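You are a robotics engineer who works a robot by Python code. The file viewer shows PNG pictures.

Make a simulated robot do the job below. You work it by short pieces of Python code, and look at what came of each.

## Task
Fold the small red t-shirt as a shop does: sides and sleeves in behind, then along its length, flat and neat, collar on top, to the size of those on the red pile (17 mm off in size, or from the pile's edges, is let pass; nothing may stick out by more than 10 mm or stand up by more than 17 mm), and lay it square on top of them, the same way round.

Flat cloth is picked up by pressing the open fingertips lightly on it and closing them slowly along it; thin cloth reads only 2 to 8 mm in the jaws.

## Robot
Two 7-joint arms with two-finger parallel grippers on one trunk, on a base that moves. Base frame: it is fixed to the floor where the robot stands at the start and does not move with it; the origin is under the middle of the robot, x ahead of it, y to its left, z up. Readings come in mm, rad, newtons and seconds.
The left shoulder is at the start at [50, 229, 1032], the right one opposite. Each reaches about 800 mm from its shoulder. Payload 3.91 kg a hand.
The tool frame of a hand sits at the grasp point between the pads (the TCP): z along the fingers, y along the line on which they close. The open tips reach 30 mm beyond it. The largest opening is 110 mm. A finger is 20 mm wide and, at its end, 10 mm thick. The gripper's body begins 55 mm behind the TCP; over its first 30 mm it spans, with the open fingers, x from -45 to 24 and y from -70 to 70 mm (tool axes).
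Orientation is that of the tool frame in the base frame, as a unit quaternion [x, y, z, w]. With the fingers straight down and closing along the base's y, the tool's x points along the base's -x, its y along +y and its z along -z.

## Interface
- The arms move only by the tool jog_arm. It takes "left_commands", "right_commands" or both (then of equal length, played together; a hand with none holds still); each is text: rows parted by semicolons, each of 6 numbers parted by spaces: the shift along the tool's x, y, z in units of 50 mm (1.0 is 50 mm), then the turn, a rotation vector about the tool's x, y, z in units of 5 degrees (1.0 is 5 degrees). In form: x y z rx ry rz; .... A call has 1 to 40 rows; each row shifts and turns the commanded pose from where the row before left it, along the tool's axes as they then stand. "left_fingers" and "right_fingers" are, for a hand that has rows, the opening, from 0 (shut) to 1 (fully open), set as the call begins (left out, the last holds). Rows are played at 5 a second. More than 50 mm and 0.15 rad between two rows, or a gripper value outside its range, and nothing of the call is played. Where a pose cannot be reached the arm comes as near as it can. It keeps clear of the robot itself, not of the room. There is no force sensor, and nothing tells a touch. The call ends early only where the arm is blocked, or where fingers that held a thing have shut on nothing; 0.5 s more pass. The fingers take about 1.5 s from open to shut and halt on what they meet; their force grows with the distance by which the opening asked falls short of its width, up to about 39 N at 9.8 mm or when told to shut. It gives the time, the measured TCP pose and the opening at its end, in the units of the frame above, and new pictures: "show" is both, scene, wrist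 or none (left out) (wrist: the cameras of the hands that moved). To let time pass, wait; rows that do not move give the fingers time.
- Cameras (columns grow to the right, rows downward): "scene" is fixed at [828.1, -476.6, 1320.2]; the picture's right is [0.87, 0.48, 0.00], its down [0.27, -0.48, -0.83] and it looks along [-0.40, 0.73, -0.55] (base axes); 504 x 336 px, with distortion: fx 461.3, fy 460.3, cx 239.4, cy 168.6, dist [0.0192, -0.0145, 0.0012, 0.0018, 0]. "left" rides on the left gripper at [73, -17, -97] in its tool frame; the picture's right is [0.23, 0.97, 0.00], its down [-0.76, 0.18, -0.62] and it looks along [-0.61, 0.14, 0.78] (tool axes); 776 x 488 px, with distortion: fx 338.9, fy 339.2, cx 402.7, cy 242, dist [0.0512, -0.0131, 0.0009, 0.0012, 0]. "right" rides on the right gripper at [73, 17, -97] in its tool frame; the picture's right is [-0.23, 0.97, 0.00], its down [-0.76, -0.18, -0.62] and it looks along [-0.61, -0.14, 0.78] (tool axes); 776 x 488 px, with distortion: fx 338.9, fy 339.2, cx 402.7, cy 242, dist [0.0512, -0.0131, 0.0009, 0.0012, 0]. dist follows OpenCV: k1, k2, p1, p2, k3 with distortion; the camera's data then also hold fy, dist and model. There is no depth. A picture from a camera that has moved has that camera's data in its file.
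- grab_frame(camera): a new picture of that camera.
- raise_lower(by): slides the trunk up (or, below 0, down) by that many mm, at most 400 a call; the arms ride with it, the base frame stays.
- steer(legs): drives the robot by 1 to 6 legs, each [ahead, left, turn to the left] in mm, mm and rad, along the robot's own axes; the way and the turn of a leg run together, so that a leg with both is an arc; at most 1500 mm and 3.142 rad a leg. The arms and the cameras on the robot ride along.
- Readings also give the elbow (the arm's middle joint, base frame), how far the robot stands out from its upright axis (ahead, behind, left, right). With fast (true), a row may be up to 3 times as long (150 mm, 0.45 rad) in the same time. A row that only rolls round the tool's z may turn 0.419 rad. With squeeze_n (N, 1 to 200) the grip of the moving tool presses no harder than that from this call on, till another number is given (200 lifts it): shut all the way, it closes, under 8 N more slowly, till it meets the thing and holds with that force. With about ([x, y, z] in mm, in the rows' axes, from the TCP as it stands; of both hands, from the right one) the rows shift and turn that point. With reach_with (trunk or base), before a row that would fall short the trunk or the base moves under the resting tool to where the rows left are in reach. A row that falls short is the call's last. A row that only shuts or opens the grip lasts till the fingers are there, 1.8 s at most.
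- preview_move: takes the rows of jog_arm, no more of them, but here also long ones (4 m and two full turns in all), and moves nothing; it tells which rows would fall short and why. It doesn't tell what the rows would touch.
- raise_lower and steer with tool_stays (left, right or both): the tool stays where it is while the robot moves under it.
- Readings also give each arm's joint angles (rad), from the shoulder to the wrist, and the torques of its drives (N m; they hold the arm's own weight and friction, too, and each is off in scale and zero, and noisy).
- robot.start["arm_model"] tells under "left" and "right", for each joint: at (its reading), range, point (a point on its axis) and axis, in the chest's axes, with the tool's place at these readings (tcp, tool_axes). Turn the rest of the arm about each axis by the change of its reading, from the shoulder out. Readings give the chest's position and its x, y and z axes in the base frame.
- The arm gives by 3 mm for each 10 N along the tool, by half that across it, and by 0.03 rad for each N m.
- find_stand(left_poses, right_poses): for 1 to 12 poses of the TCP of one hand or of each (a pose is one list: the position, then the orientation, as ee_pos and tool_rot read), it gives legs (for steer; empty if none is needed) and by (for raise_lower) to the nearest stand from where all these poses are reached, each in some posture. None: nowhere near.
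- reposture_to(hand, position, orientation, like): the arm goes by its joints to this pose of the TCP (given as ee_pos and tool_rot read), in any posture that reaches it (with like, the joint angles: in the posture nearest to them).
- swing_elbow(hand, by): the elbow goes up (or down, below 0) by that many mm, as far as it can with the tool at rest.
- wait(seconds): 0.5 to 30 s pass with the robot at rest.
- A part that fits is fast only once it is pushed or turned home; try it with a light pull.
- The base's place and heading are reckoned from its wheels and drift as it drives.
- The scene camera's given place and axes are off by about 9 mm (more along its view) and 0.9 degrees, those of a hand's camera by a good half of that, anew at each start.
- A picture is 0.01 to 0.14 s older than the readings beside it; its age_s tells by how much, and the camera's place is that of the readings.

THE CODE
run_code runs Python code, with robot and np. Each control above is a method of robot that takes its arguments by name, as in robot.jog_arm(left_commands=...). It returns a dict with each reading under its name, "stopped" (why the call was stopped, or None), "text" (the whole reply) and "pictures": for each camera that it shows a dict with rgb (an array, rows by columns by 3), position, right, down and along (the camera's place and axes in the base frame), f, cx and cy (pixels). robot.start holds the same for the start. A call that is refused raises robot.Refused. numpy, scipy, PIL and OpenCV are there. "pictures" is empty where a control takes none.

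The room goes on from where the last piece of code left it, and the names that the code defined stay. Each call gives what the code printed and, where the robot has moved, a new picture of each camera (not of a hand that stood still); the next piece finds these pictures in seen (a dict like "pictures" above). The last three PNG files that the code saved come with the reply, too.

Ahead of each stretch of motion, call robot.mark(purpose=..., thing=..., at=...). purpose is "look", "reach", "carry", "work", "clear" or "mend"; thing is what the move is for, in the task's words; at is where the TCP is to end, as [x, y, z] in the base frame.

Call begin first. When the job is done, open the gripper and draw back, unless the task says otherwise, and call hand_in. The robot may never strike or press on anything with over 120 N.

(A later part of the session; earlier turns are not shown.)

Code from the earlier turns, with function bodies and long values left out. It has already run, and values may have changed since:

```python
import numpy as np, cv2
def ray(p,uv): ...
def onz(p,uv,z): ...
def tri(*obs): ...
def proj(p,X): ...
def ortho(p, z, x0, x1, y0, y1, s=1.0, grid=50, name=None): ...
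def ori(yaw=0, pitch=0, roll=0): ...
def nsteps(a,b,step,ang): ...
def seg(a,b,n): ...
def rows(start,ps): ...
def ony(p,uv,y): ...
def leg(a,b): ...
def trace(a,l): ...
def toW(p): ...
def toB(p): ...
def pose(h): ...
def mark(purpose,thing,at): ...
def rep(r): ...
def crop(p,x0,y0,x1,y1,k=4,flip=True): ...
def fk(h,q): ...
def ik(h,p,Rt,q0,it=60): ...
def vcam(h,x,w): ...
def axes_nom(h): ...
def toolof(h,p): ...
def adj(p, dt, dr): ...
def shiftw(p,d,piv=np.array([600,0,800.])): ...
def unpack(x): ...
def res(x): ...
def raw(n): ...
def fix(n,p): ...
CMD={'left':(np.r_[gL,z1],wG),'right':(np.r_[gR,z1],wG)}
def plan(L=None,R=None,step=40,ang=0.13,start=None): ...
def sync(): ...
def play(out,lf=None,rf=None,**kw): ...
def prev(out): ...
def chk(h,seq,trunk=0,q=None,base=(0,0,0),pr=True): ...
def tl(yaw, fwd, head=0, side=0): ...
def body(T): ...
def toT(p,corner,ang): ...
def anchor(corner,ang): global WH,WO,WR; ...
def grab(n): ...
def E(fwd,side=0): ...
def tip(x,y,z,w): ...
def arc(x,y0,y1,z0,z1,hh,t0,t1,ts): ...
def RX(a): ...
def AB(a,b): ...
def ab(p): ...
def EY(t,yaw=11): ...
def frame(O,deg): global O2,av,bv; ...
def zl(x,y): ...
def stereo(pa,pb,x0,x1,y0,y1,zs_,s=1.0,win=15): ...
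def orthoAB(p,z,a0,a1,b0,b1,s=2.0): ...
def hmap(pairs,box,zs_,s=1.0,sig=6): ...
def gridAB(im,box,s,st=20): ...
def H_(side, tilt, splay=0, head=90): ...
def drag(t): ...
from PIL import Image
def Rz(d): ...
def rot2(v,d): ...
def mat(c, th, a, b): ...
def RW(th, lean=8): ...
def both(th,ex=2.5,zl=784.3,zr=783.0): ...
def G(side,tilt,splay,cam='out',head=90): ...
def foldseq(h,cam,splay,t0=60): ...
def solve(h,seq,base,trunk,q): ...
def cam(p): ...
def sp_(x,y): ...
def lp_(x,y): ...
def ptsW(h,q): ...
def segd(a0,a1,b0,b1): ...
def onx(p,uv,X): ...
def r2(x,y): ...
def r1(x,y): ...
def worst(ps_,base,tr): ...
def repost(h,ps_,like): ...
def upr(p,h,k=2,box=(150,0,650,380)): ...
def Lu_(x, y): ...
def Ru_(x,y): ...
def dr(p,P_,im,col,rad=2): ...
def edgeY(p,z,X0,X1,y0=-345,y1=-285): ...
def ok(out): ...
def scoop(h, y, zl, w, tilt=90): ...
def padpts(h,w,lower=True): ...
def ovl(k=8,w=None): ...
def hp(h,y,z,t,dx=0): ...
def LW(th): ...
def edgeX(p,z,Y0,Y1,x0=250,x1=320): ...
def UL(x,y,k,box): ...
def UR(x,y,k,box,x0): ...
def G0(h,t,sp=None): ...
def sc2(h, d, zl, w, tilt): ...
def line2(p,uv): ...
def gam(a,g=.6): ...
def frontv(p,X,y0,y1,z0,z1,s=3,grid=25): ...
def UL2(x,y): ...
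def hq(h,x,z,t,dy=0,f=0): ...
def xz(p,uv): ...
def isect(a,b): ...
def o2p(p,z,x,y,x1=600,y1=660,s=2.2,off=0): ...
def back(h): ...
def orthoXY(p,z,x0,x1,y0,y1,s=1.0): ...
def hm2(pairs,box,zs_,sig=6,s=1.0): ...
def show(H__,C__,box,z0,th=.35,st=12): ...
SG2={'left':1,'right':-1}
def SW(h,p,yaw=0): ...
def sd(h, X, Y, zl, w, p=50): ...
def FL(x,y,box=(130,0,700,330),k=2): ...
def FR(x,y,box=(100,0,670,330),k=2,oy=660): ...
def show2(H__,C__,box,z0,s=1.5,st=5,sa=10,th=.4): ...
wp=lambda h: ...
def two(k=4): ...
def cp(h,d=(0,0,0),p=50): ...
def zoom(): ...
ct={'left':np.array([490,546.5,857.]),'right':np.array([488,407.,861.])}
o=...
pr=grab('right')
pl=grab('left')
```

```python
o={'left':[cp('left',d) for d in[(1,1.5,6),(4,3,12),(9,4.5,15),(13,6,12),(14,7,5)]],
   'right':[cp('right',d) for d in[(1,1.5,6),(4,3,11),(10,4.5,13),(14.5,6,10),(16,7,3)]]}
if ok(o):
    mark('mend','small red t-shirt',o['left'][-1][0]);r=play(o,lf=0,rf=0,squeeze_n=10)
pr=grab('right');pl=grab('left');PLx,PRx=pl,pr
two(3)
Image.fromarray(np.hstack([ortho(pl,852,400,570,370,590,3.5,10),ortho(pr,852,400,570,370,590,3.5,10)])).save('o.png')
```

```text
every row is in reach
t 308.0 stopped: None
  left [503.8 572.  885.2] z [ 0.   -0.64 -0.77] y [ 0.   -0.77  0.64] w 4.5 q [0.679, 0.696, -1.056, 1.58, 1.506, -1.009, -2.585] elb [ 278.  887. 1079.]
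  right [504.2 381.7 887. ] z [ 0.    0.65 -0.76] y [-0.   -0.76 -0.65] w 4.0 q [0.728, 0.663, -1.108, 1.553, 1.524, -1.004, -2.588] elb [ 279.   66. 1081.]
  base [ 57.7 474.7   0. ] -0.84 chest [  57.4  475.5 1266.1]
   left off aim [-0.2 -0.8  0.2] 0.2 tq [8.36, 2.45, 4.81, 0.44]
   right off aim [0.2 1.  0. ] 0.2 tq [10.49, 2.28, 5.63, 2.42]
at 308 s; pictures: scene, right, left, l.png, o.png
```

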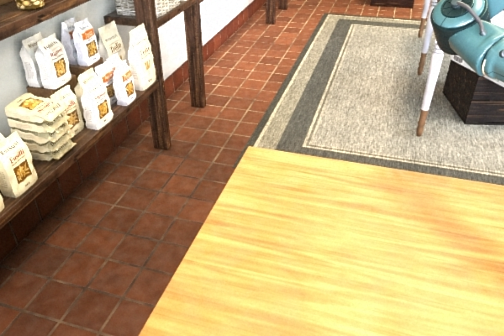

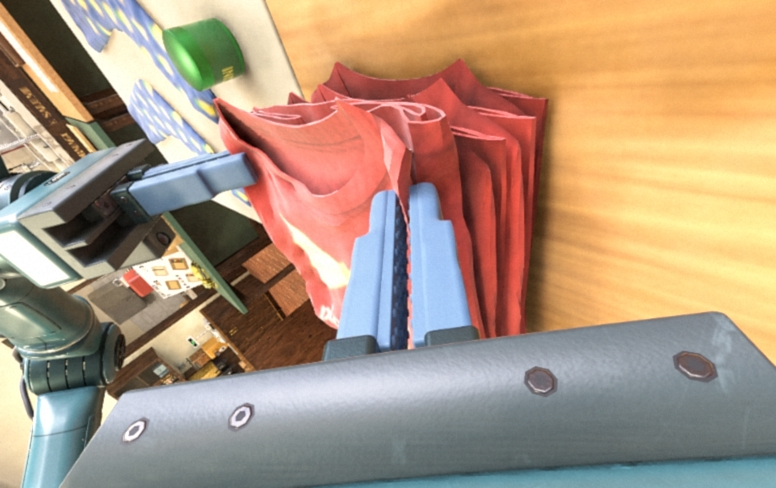

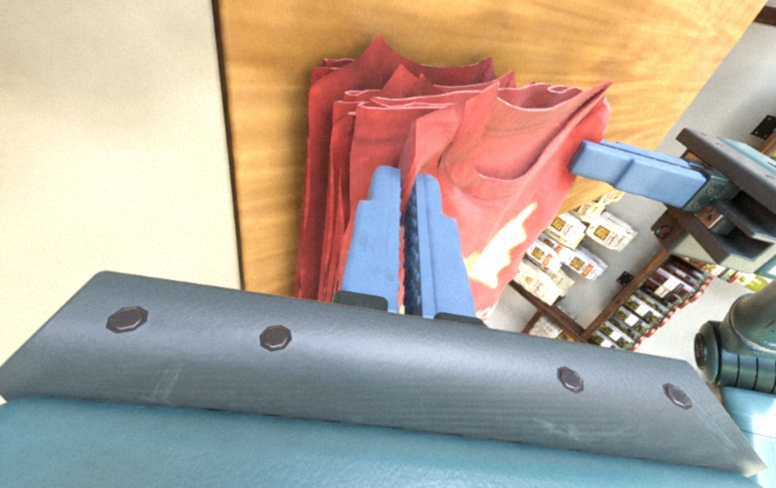

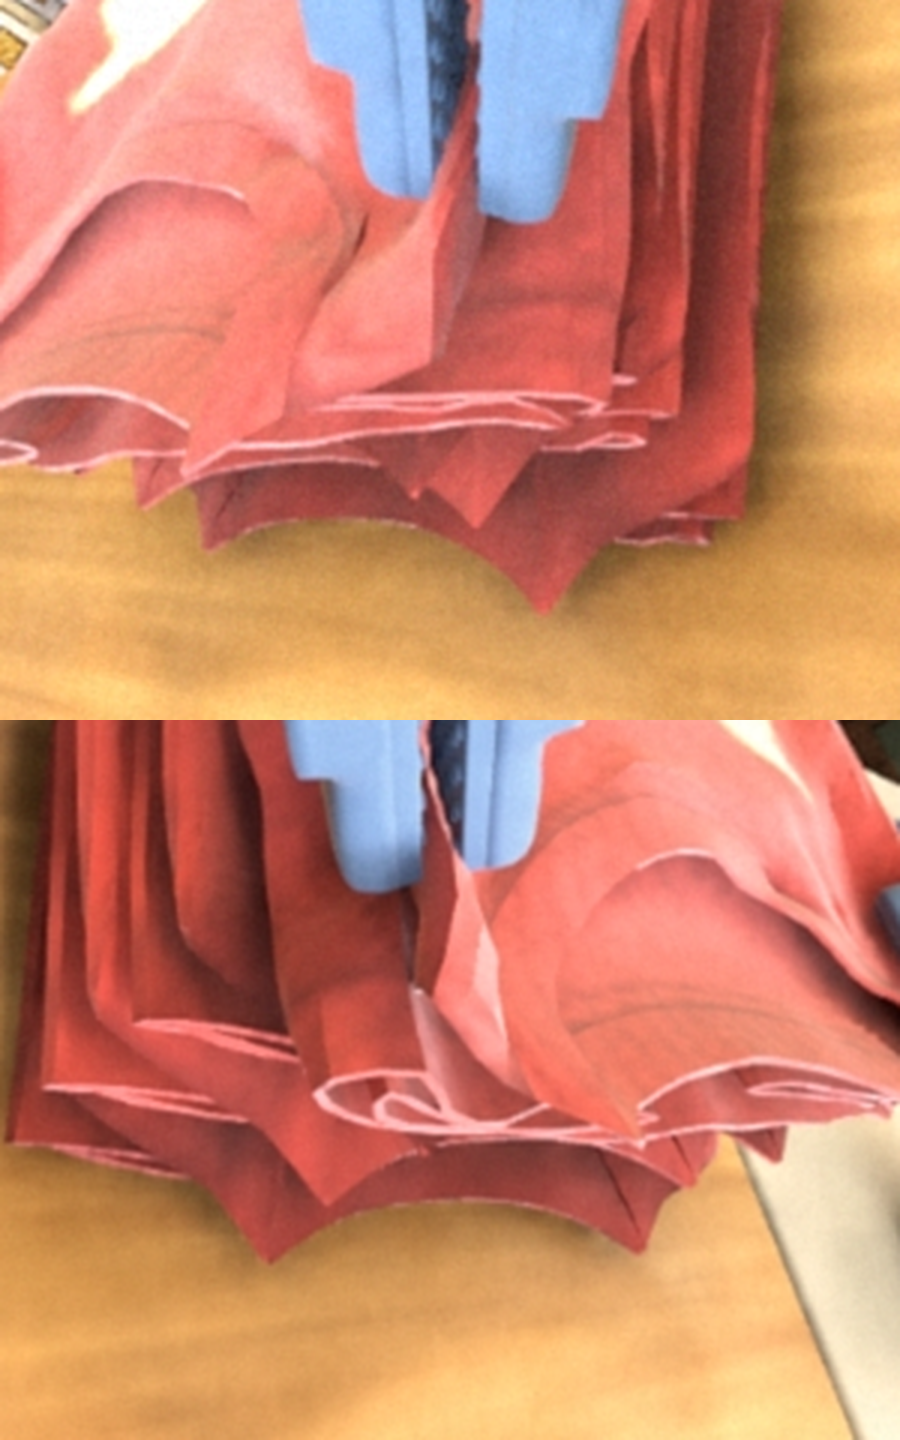

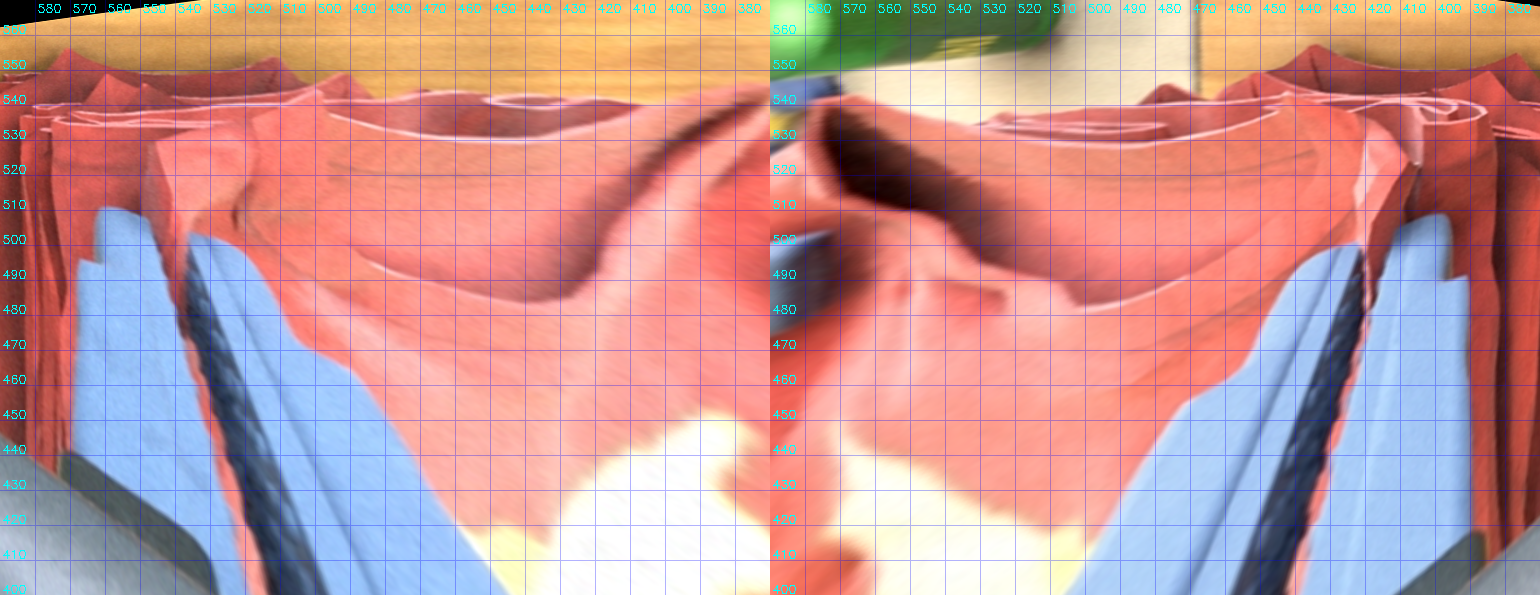

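```python
pl=grab('left');pr=grab('right')
for h in('left','right'): print(h,pose(h)[0].round(1),CMD[h][0].round(1))
print(pl['position'].round(1),pr['position'].round(1))
Image.fromarray(np.vstack([pl['rgb'][::-1,::-1],pr['rgb'][::-1,::-1]])).save('a.png')
zoom()
```

```text
left [503.8 572.  885.2] [504.  572.8 885. ]
right [504.2 381.7 887. ] [504.  380.7 887. ]
[573.4 645.9 946.6] [578.3 312.  947.1]
at 308 s; pictures: a.png, l.png
```

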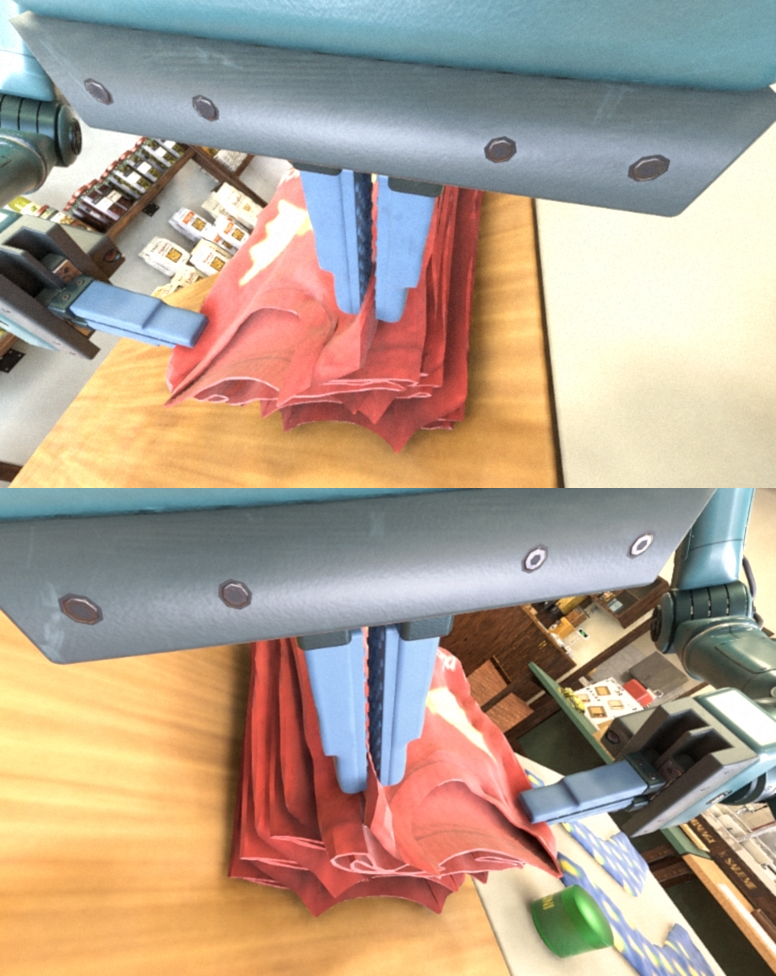

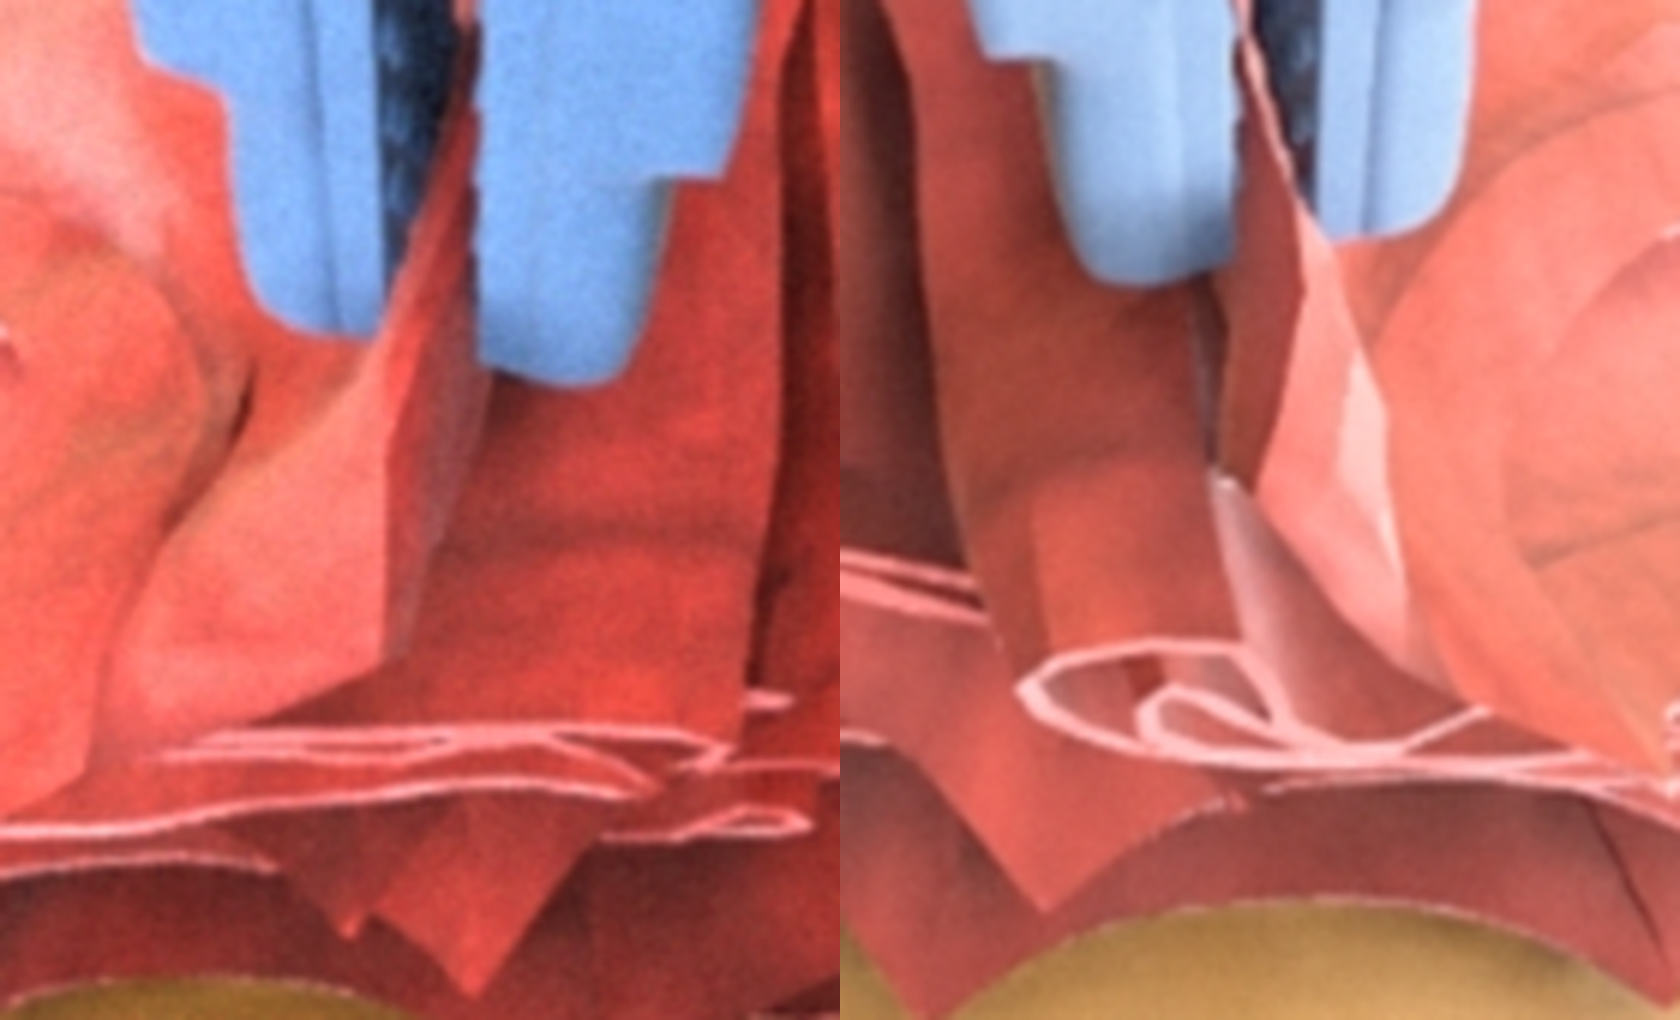

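```python
def fcrop(p,x0,y0,x1,y1,k=4,g=1.0,tick=20):
    # crop in flipped picture coordinates, with ticks
    a=p['rgb'][::-1,::-1][y0:y1,x0:x1]
    im=np.array(Image.fromarray(np.ascontiguousarray(a)).resize(((x1-x0)*k,(y1-y0)*k),Image.LANCZOS))
    im=np.ascontiguousarray(gam(im,g))
    for x in range((x0//tick+1)*tick,x1,tick):
        c=int((x-x0+.5)*k);cv2.line(im,(c,0),(c,8),(255,255,0),1);cv2.putText(im,str(x),(c-12,20),0,.4,(0,0,0),1)
    for y in range((y0//tick+1)*tick,y1,tick):
        r=int((y-y0+.5)*k);cv2.line(im,(0,r),(8,r),(255,255,0),1);cv2.putText(im,str(y),(10,r+4),0,.4,(0,0,0),1)
    return im
def uf(x,y): return (775-x,487-y)
Image.fromarray(fcrop(pl,150,270,490,470,5,1.2)).save('a.png')
Image.fromarray(fcrop(pr,220,250,580,450,5,.9)).save('b.png')
```

```text
at 308 s; pictures: a.png, b.png
```

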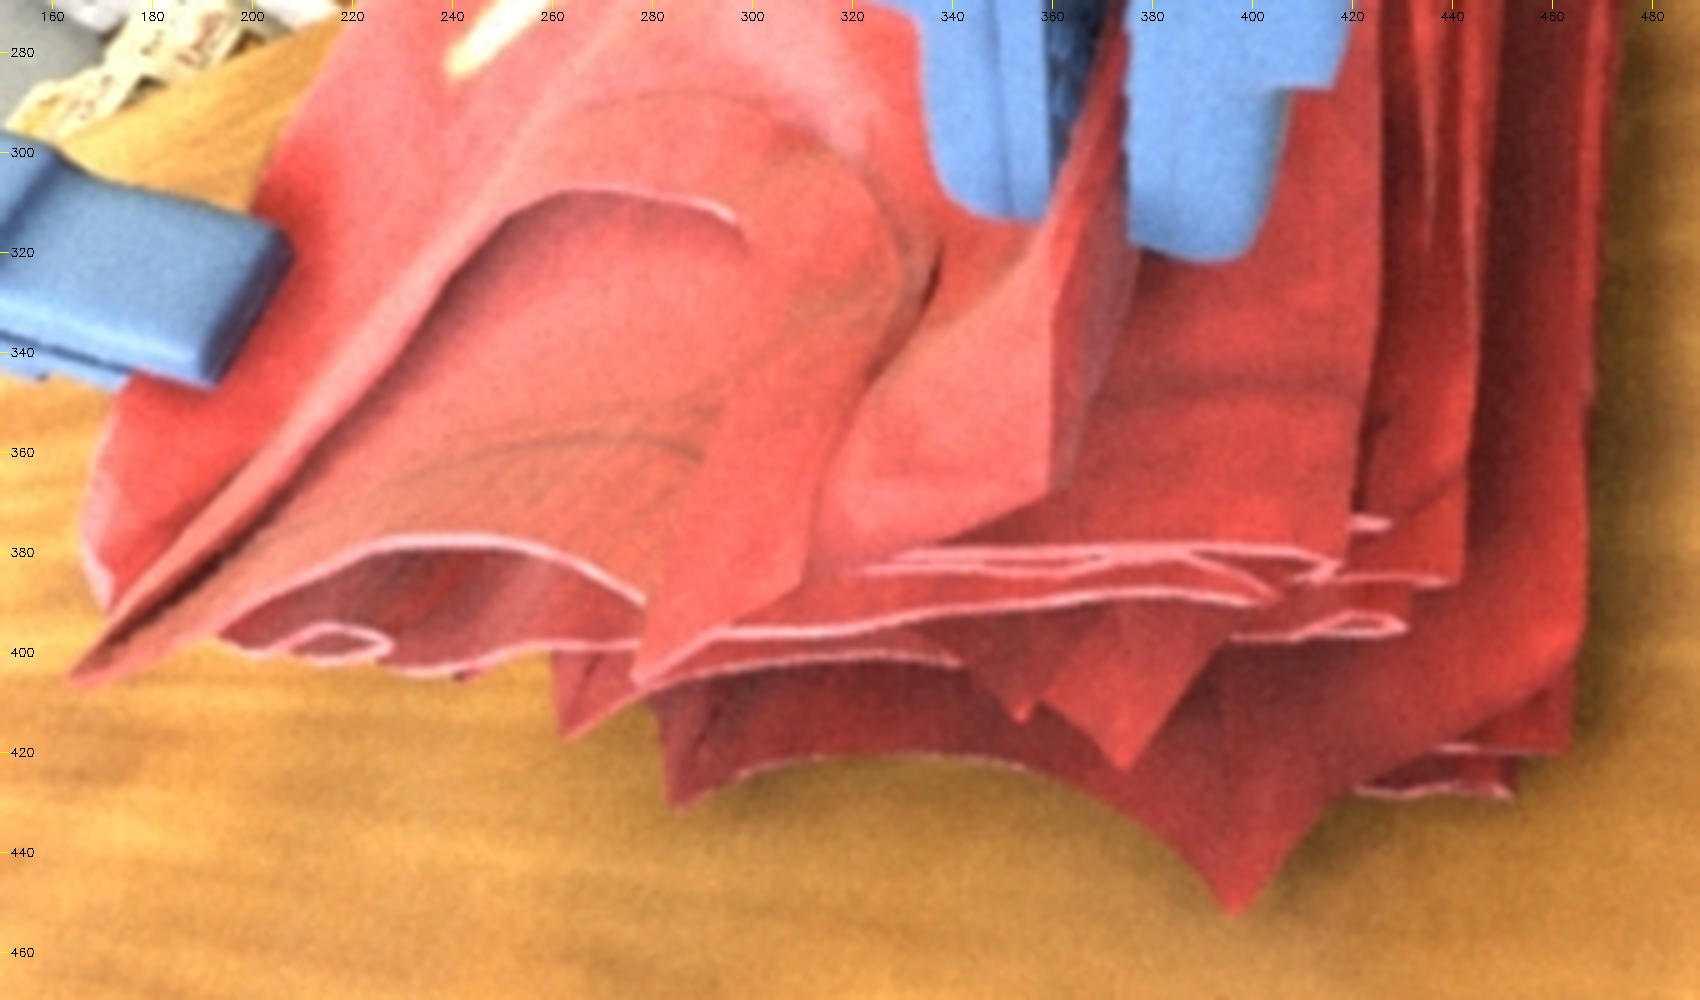

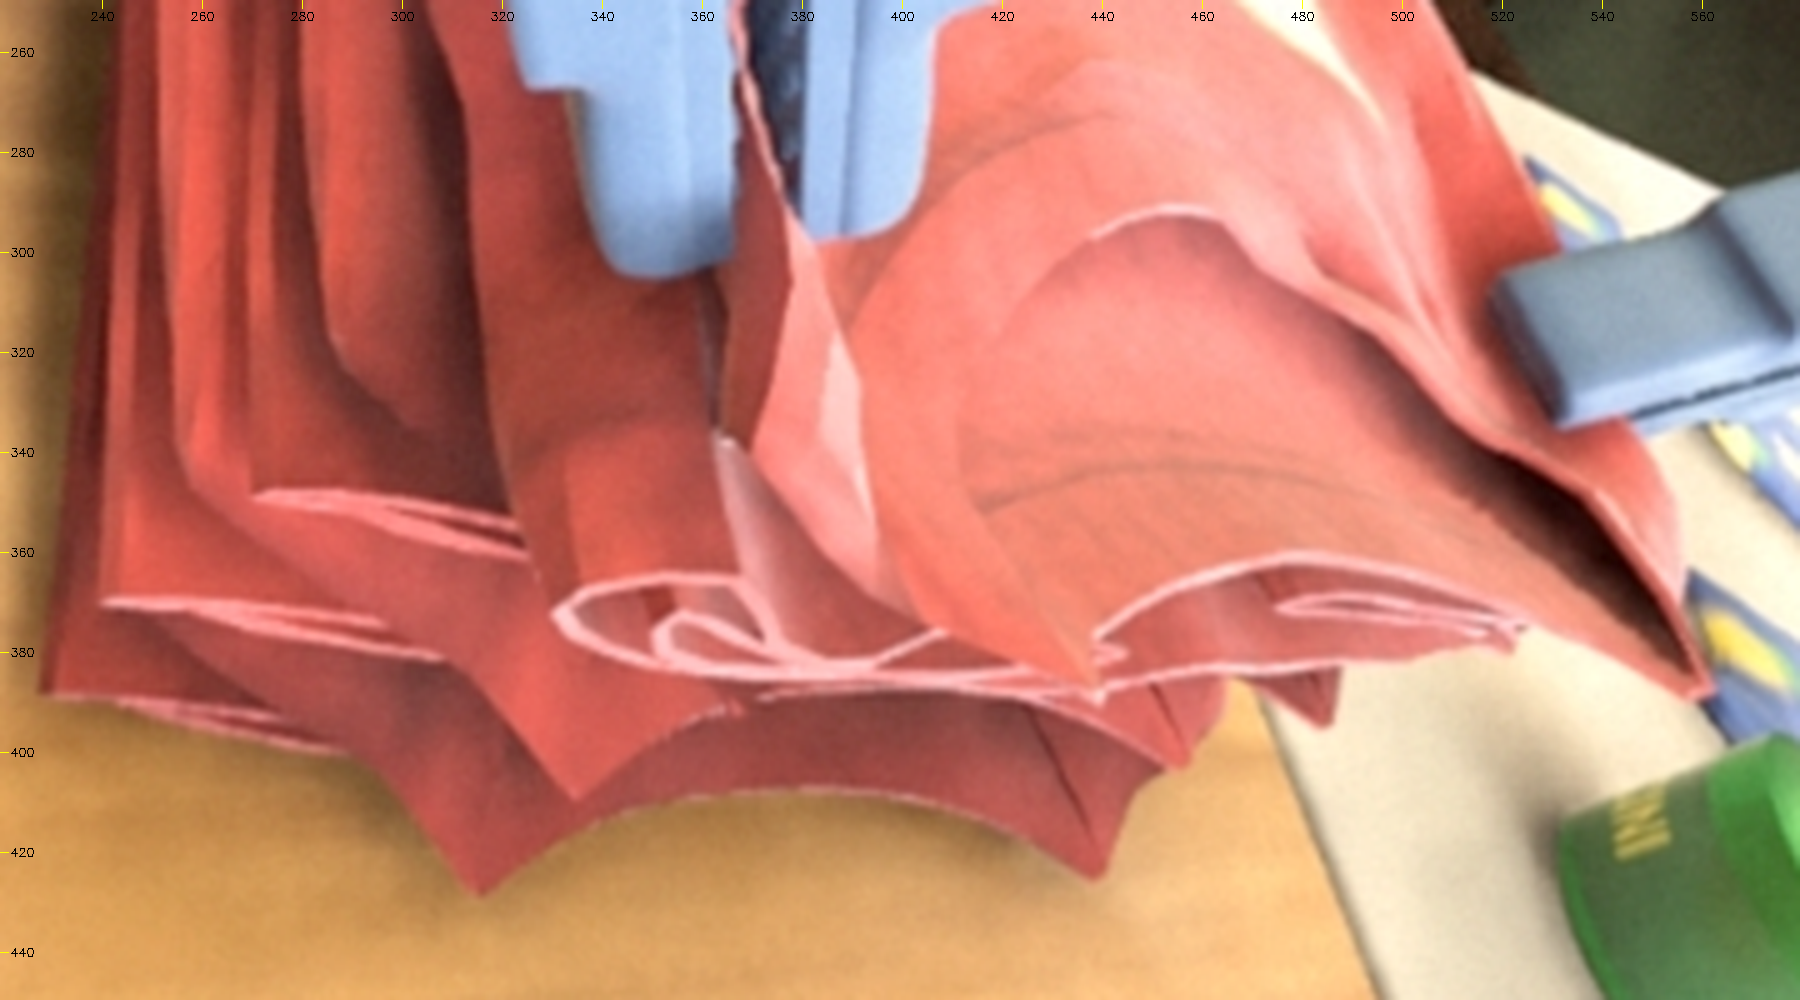

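```python
for n,a,b in [('my R tip',(164,406),(438,387)),('my L tip',(277,406),(560,389)),('p3 R',(243,405),(367,392)),('p3 L',(354,414),(485,395)),('p2 R',(263,417),(335,409)),('p2 L',(374,424),(456,403)),('p1 R',(285,431),(315,429)),('p1 L',(396,453),(439,426)),('hem L',(416,383),(524,375)),('hem inner R',(227,398),(371,380)),('hem inner L',(330,382),(476,371))]:
    print(n,tri((pl,uf(*a)),(pr,uf(*b))))
for z in(840,845,850): print(z,'hemR',onz(pr,uf(331,372),z).round(1),'hemL',onz(pl,uf(417,383),z).round(1))
for z in(855,860,865,870): print(z,'shR',onz(pr,uf(363,337),z).round(1),'shL',onz(pl,uf(361,368),z).round(1))
```

```text
my R tip (array([549.9, 418.6, 869. ]), [0.8, 0.8])
my L tip (array([549.2, 525.6, 868.9]), [0.4, 0.4])
p3 R (array([536.2, 423.3, 827. ]), [0.4, 0.4])
p3 L (array([538.2, 522.3, 826. ]), [0.8, 0.8])
p2 R (array([537.2, 419.1, 807.4]), [0.7, 0.7])
p2 L (array([536.5, 517.7, 806.4]), [0.9, 0.9])
p1 R (array([539.9, 420.5, 787.5]), [0.6, 0.6])
p1 L (array([544.2, 518.6, 786.6]), [0.7, 0.7])
hem L (array([529. , 563.1, 837.3]), [1.0, 1.0])
hem inner R (array([535. , 418. , 836.6]), [0.7, 0.7])
hem inner L (array([526.8, 509. , 834.3]), [0.6, 0.6])
840 hemR [532.8 394.9 840. ] hemL [531.2 565.9 840. ]
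845 hemR [534.9 391.1 845. ] hemL [533.2 569.6 845. ]
850 hemR [537.  387.2 850. ] hemL [535.2 573.4 850. ]
855 shR [524.8 401.4 855. ] shL [531. 550. 855.]
860 shR [527.7 396.5 860. ] shL [533.3 555.2 860. ]
865 shR [530.6 391.7 865. ] shL [535.6 560.5 865. ]
870 shR [533.5 386.8 870. ] shL [537.9 565.7 870. ]
at 308 s; pictures: none, as the robot has not moved
```

```python
mark('clear','small red t-shirt',cp('left',(-20,62,55))[0])
o=plan(L=[cp('left',(14,9,3)),cp('left',(14,10,3))],R=[cp('right',(16,9,1)),cp('right',(16,10,1))],step=1)
o2=plan(L=[cp('left',(14,28,3)),cp('left',(14,45,12)),cp('left',(-20,62,55))],R=[cp('right',(16,28,1)),cp('right',(16,45,10)),cp('right',(-18,62,51))],step=[6,9,25],start={h:o[h][-1] for h in o})
oo={h:o[h]+o2[h] for h in o}
print(len(oo['left']))
if ok(oo):
    r=play(oo,lf=20/110,rf=20/110,squeeze_n=200)
    pl=grab('left');pr=grab('right')
    Image.fromarray(np.vstack([pl['rgb'][::-1,::-1],pr['rgb'][::-1,::-1]])).save('a.png')
```

```text
13
every row is in reach
t 311.4 stopped: None
  left [469.6 627.5 935.4] z [ 0.   -0.64 -0.77] y [ 0.   -0.77  0.64] w 19.6 q [0.649, 0.942, -0.995, 1.82, 1.609, -1.033, -2.564] elb [ 241.  943. 1118.]
  right [470.1 326.3 935.1] z [ 0.    0.64 -0.77] y [-0.   -0.77 -0.64] w 20.0 q [0.689, 0.899, -1.03, 1.792, 1.606, -1.045, -2.566] elb [ 241.   12. 1114.]
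  base [ 57.7 474.7   0. ] -0.84 chest [  57.9  475.6 1266.8]
   left off aim [-0.4 -0.3  0.4] 0.2 tq [6.79, 3.07, 5.12, 0.34]
   right off aim [0.1 0.6 0.1] 0.1 tq [9.36, 2.4, 5.87, 2.35]
at 311 s; pictures: scene, right, left, a.png
```

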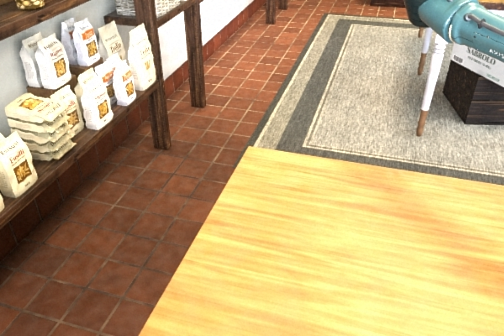

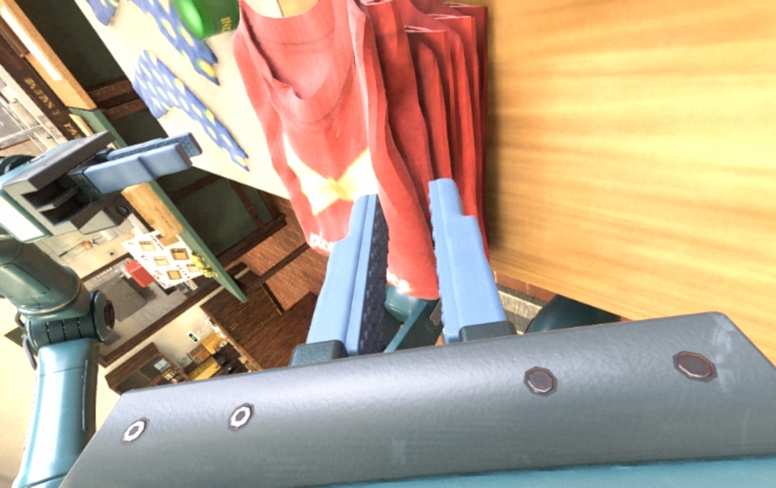

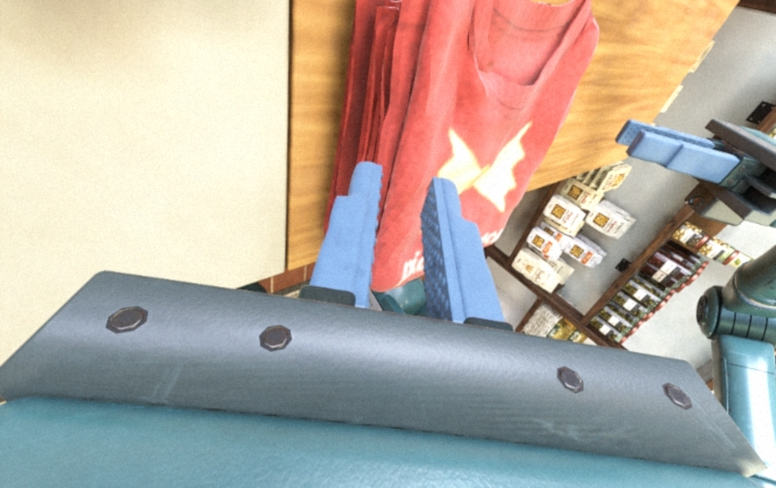

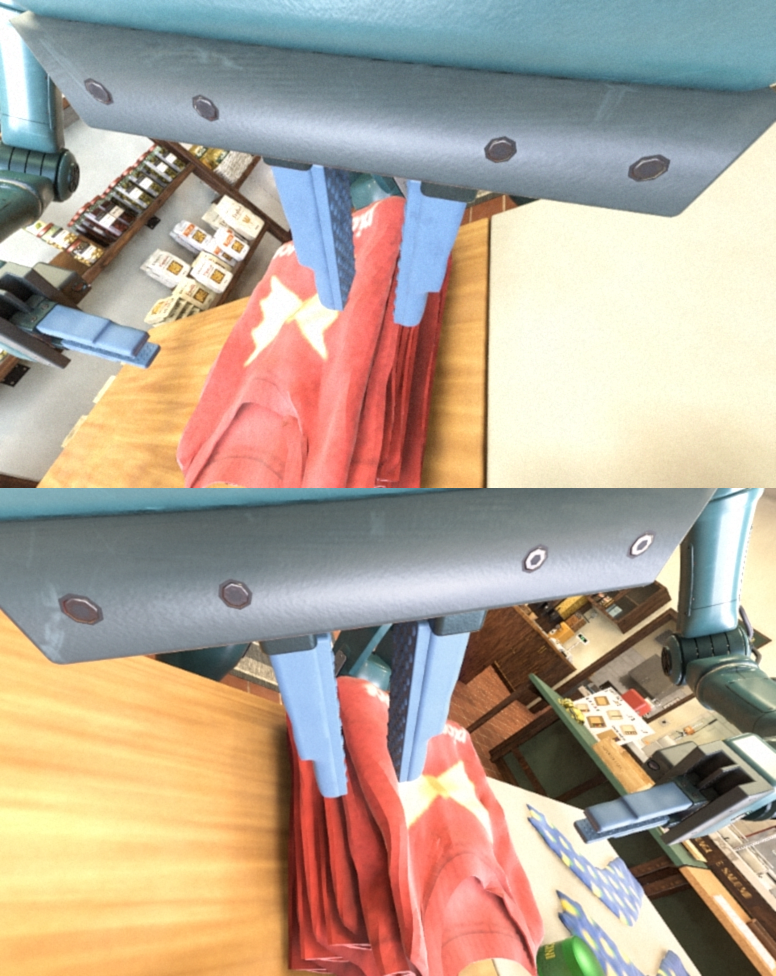

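```python
pl_a,pr_a=pl,pr
Image.fromarray(fcrop(pl,160,170,480,488,4,1.3)).save('a.png')
Image.fromarray(fcrop(pr,260,170,580,488,4,1.0)).save('b.png')
```

```text
at 311 s; pictures: a.png, b.png
```

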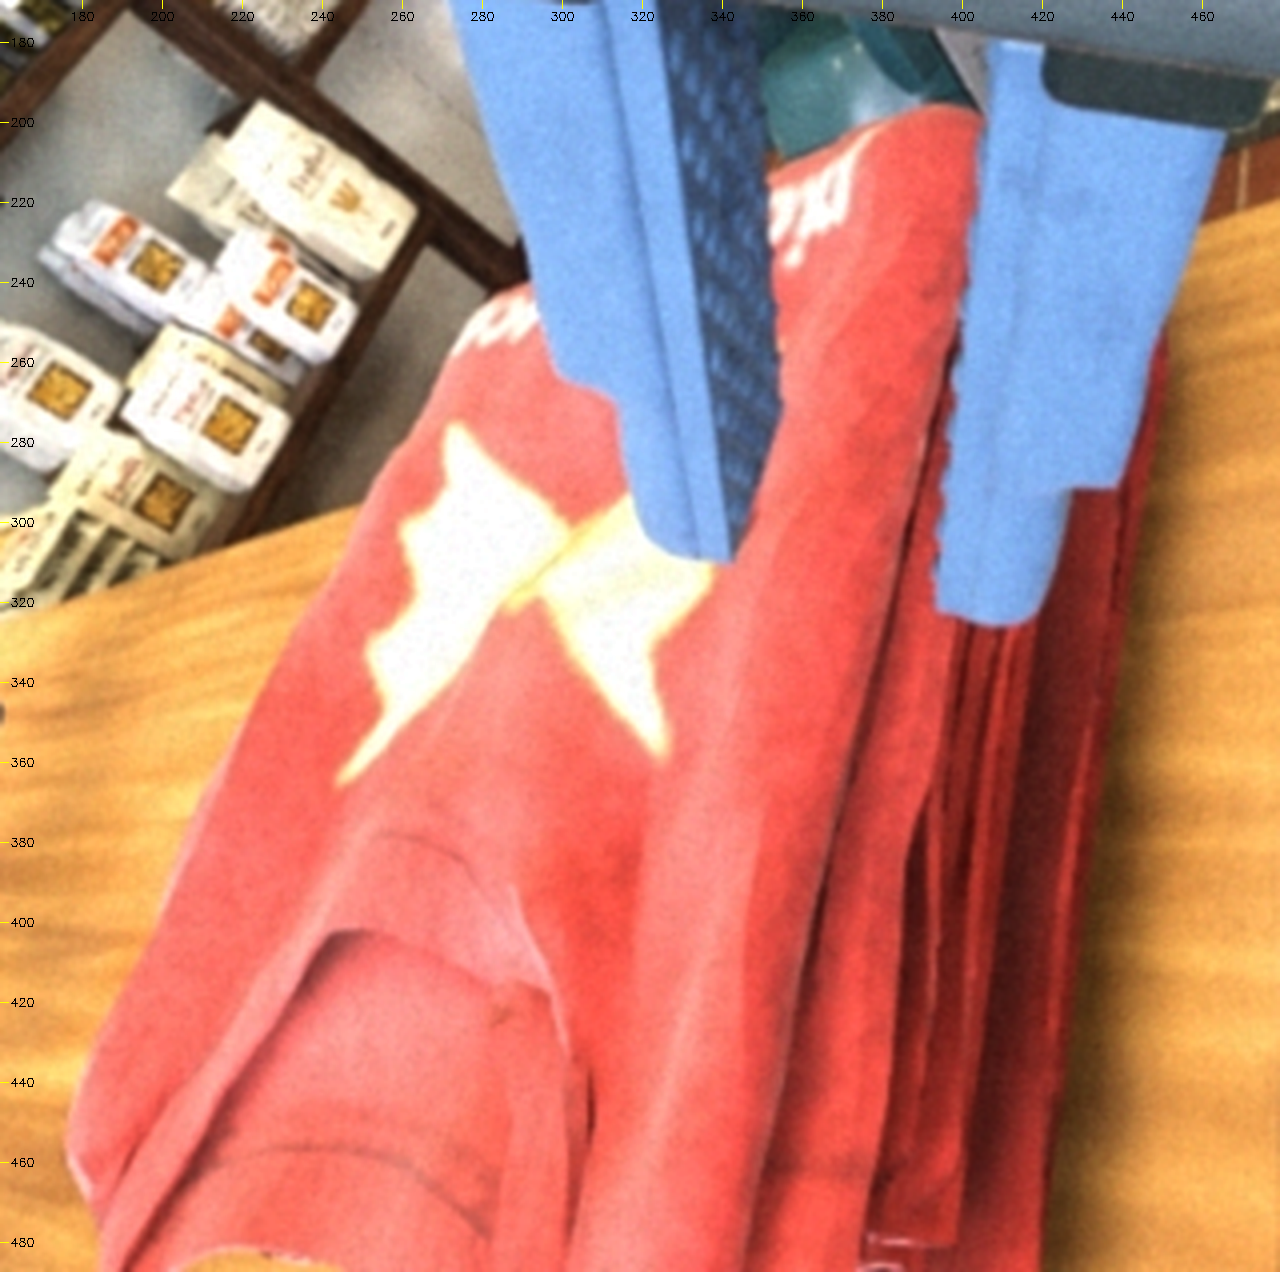

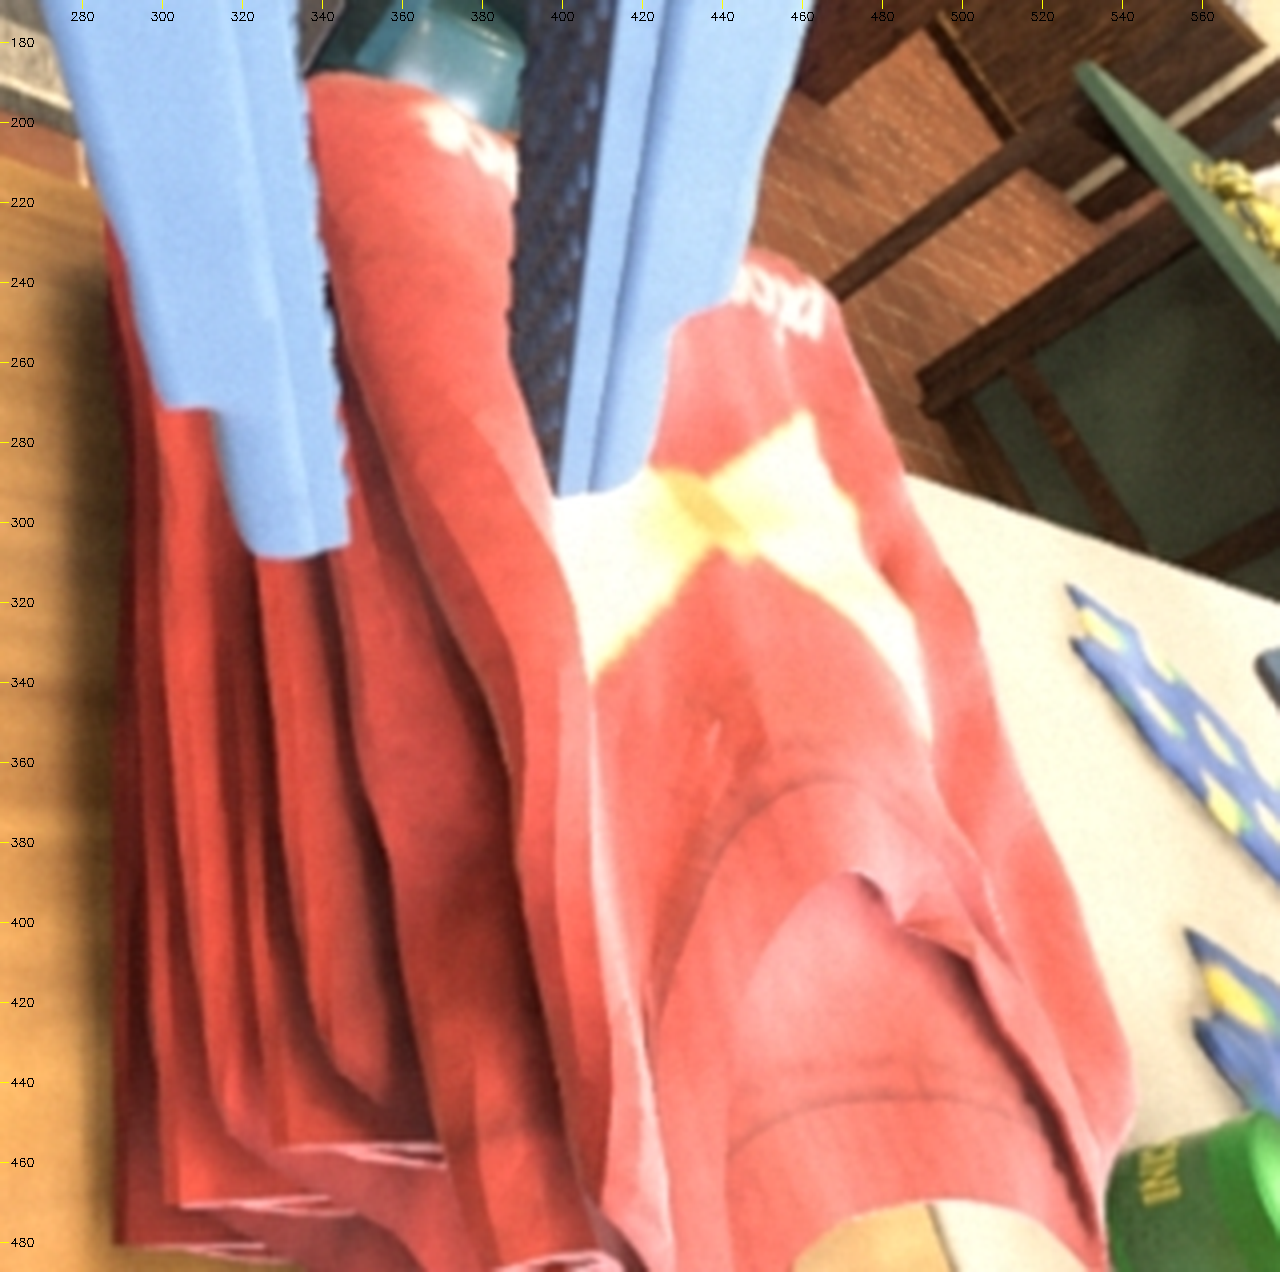

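```python
for n,a,b in [('wing UL',(325,358),(491,357)),('body top',(286,321),(446,309)),('collar low',(248,402),(473,388)),('collar flip',(297,418),(503,405)),('back neck',(215,481),(490,470)),('p',(358,236),(455,255)),('wing LL',(345,275),(461,273))]:
    print(n,tri((pl,uf(*a)),(pr,uf(*b))))
a=ortho(pl,860,300,560,360,590,3,25);b=ortho(pr,860,300,560,360,590,3,25)
Image.fromarray(np.hstack([gam(a,1.3),b])).save('a.png')
```

```text
wing UL (array([468.4, 524. , 860.3]), [0.6, 0.6])
body top (array([438.1, 472.2, 868.6]), [0.0, 0.0])
collar low (array([497.2, 466.6, 868. ]), [0.5, 0.5])
collar flip (array([504. , 513.1, 858.3]), [0.8, 0.8])
back neck (array([540.6, 459.2, 862.8]), [1.2, 1.2])
p (array([369.3, 526.6, 869. ]), [0.4, 0.4])
wing LL (array([398.1, 518.1, 866.7]), [5.8, 5.8])
at 311 s; pictures: a.png
```

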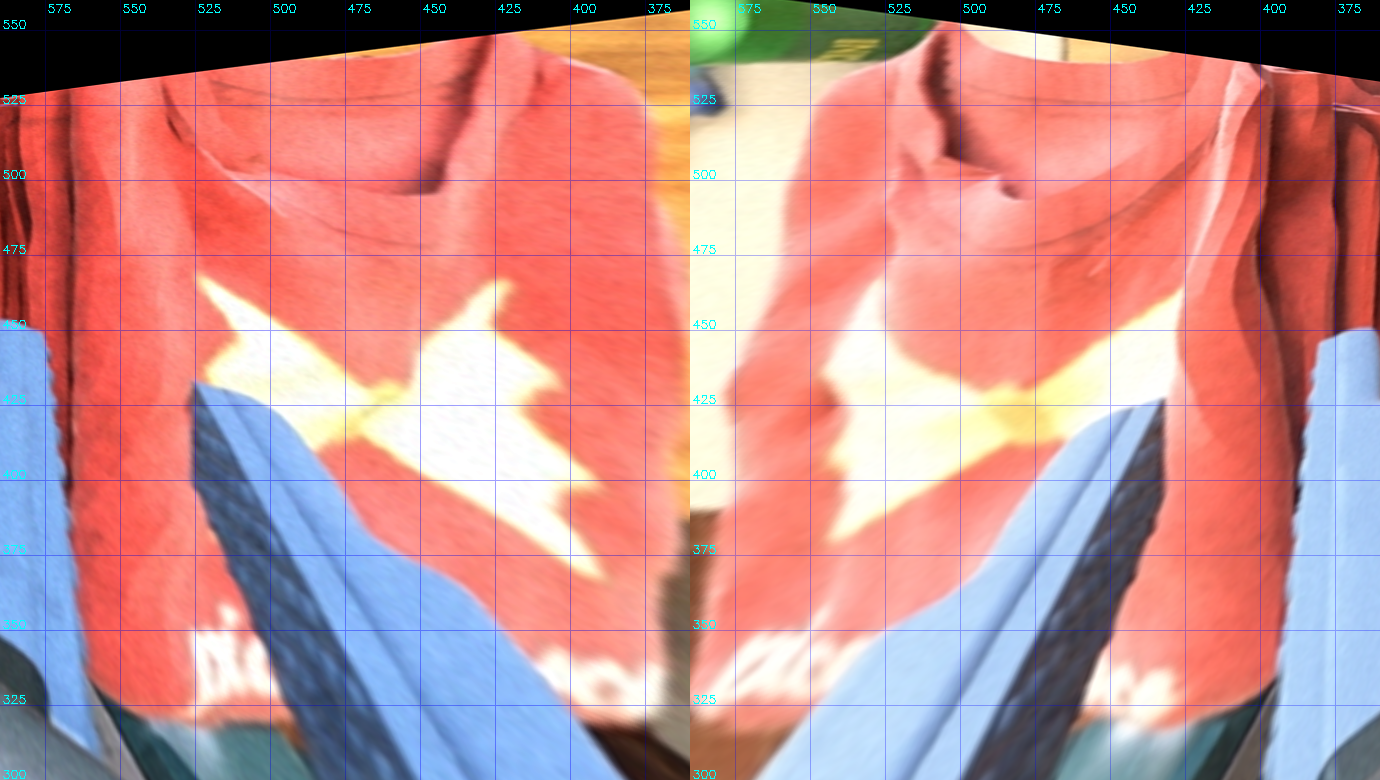

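```python
YC=473.5
def sp(h,X,dy,z,p): return tip(X,YC+SG2[h]*dy,z,SW(h,p))
mark('look','small red t-shirt',sp('left',515,100,920,72)[0])
o=plan(L=[sp('left',515,100,920,72)],R=[sp('right',515,100,920,72)],step=20,ang=.1)
if ok(o):
    r=play(o,lf=0,rf=0)
    pl=grab('left');pr=grab('right')
    Image.fromarray(fcrop(pl,180,190,500,488,4,1.3)).save('a.png')
    Image.fromarray(fcrop(pr,250,170,570,488,4,1.0)).save('b.png')
```

```text
every row is in reach
t 312.7 stopped: None
  left [515.4 583.2 948.9] z [ 0.   -0.3  -0.95] y [ 0.   -0.95  0.3 ] w 0.0 q [0.941, 0.654, -1.161, 1.707, 1.267, -1.374, -2.201] elb [ 325.  875. 1122.]
  right [515.  364.3 949.2] z [ 0.    0.31 -0.95] y [-0.   -0.95 -0.31] w 0.0 q [0.97, 0.63, -1.192, 1.681, 1.285, -1.367, -2.22] elb [ 322.   75. 1125.]
  base [ 57.7 474.7   0. ] -0.84 chest [  57.6  475.6 1266.8]
   left off aim [0.4 0.4 0.4] 0.3 tq [10.09, 0.37, 4.79, 0.11]
   right off aim [0.  0.1 0.7] 0.2 tq [11.29, 1.47, 5.98, 2.66]
at 313 s; pictures: scene, right, left, a.png, b.png
```

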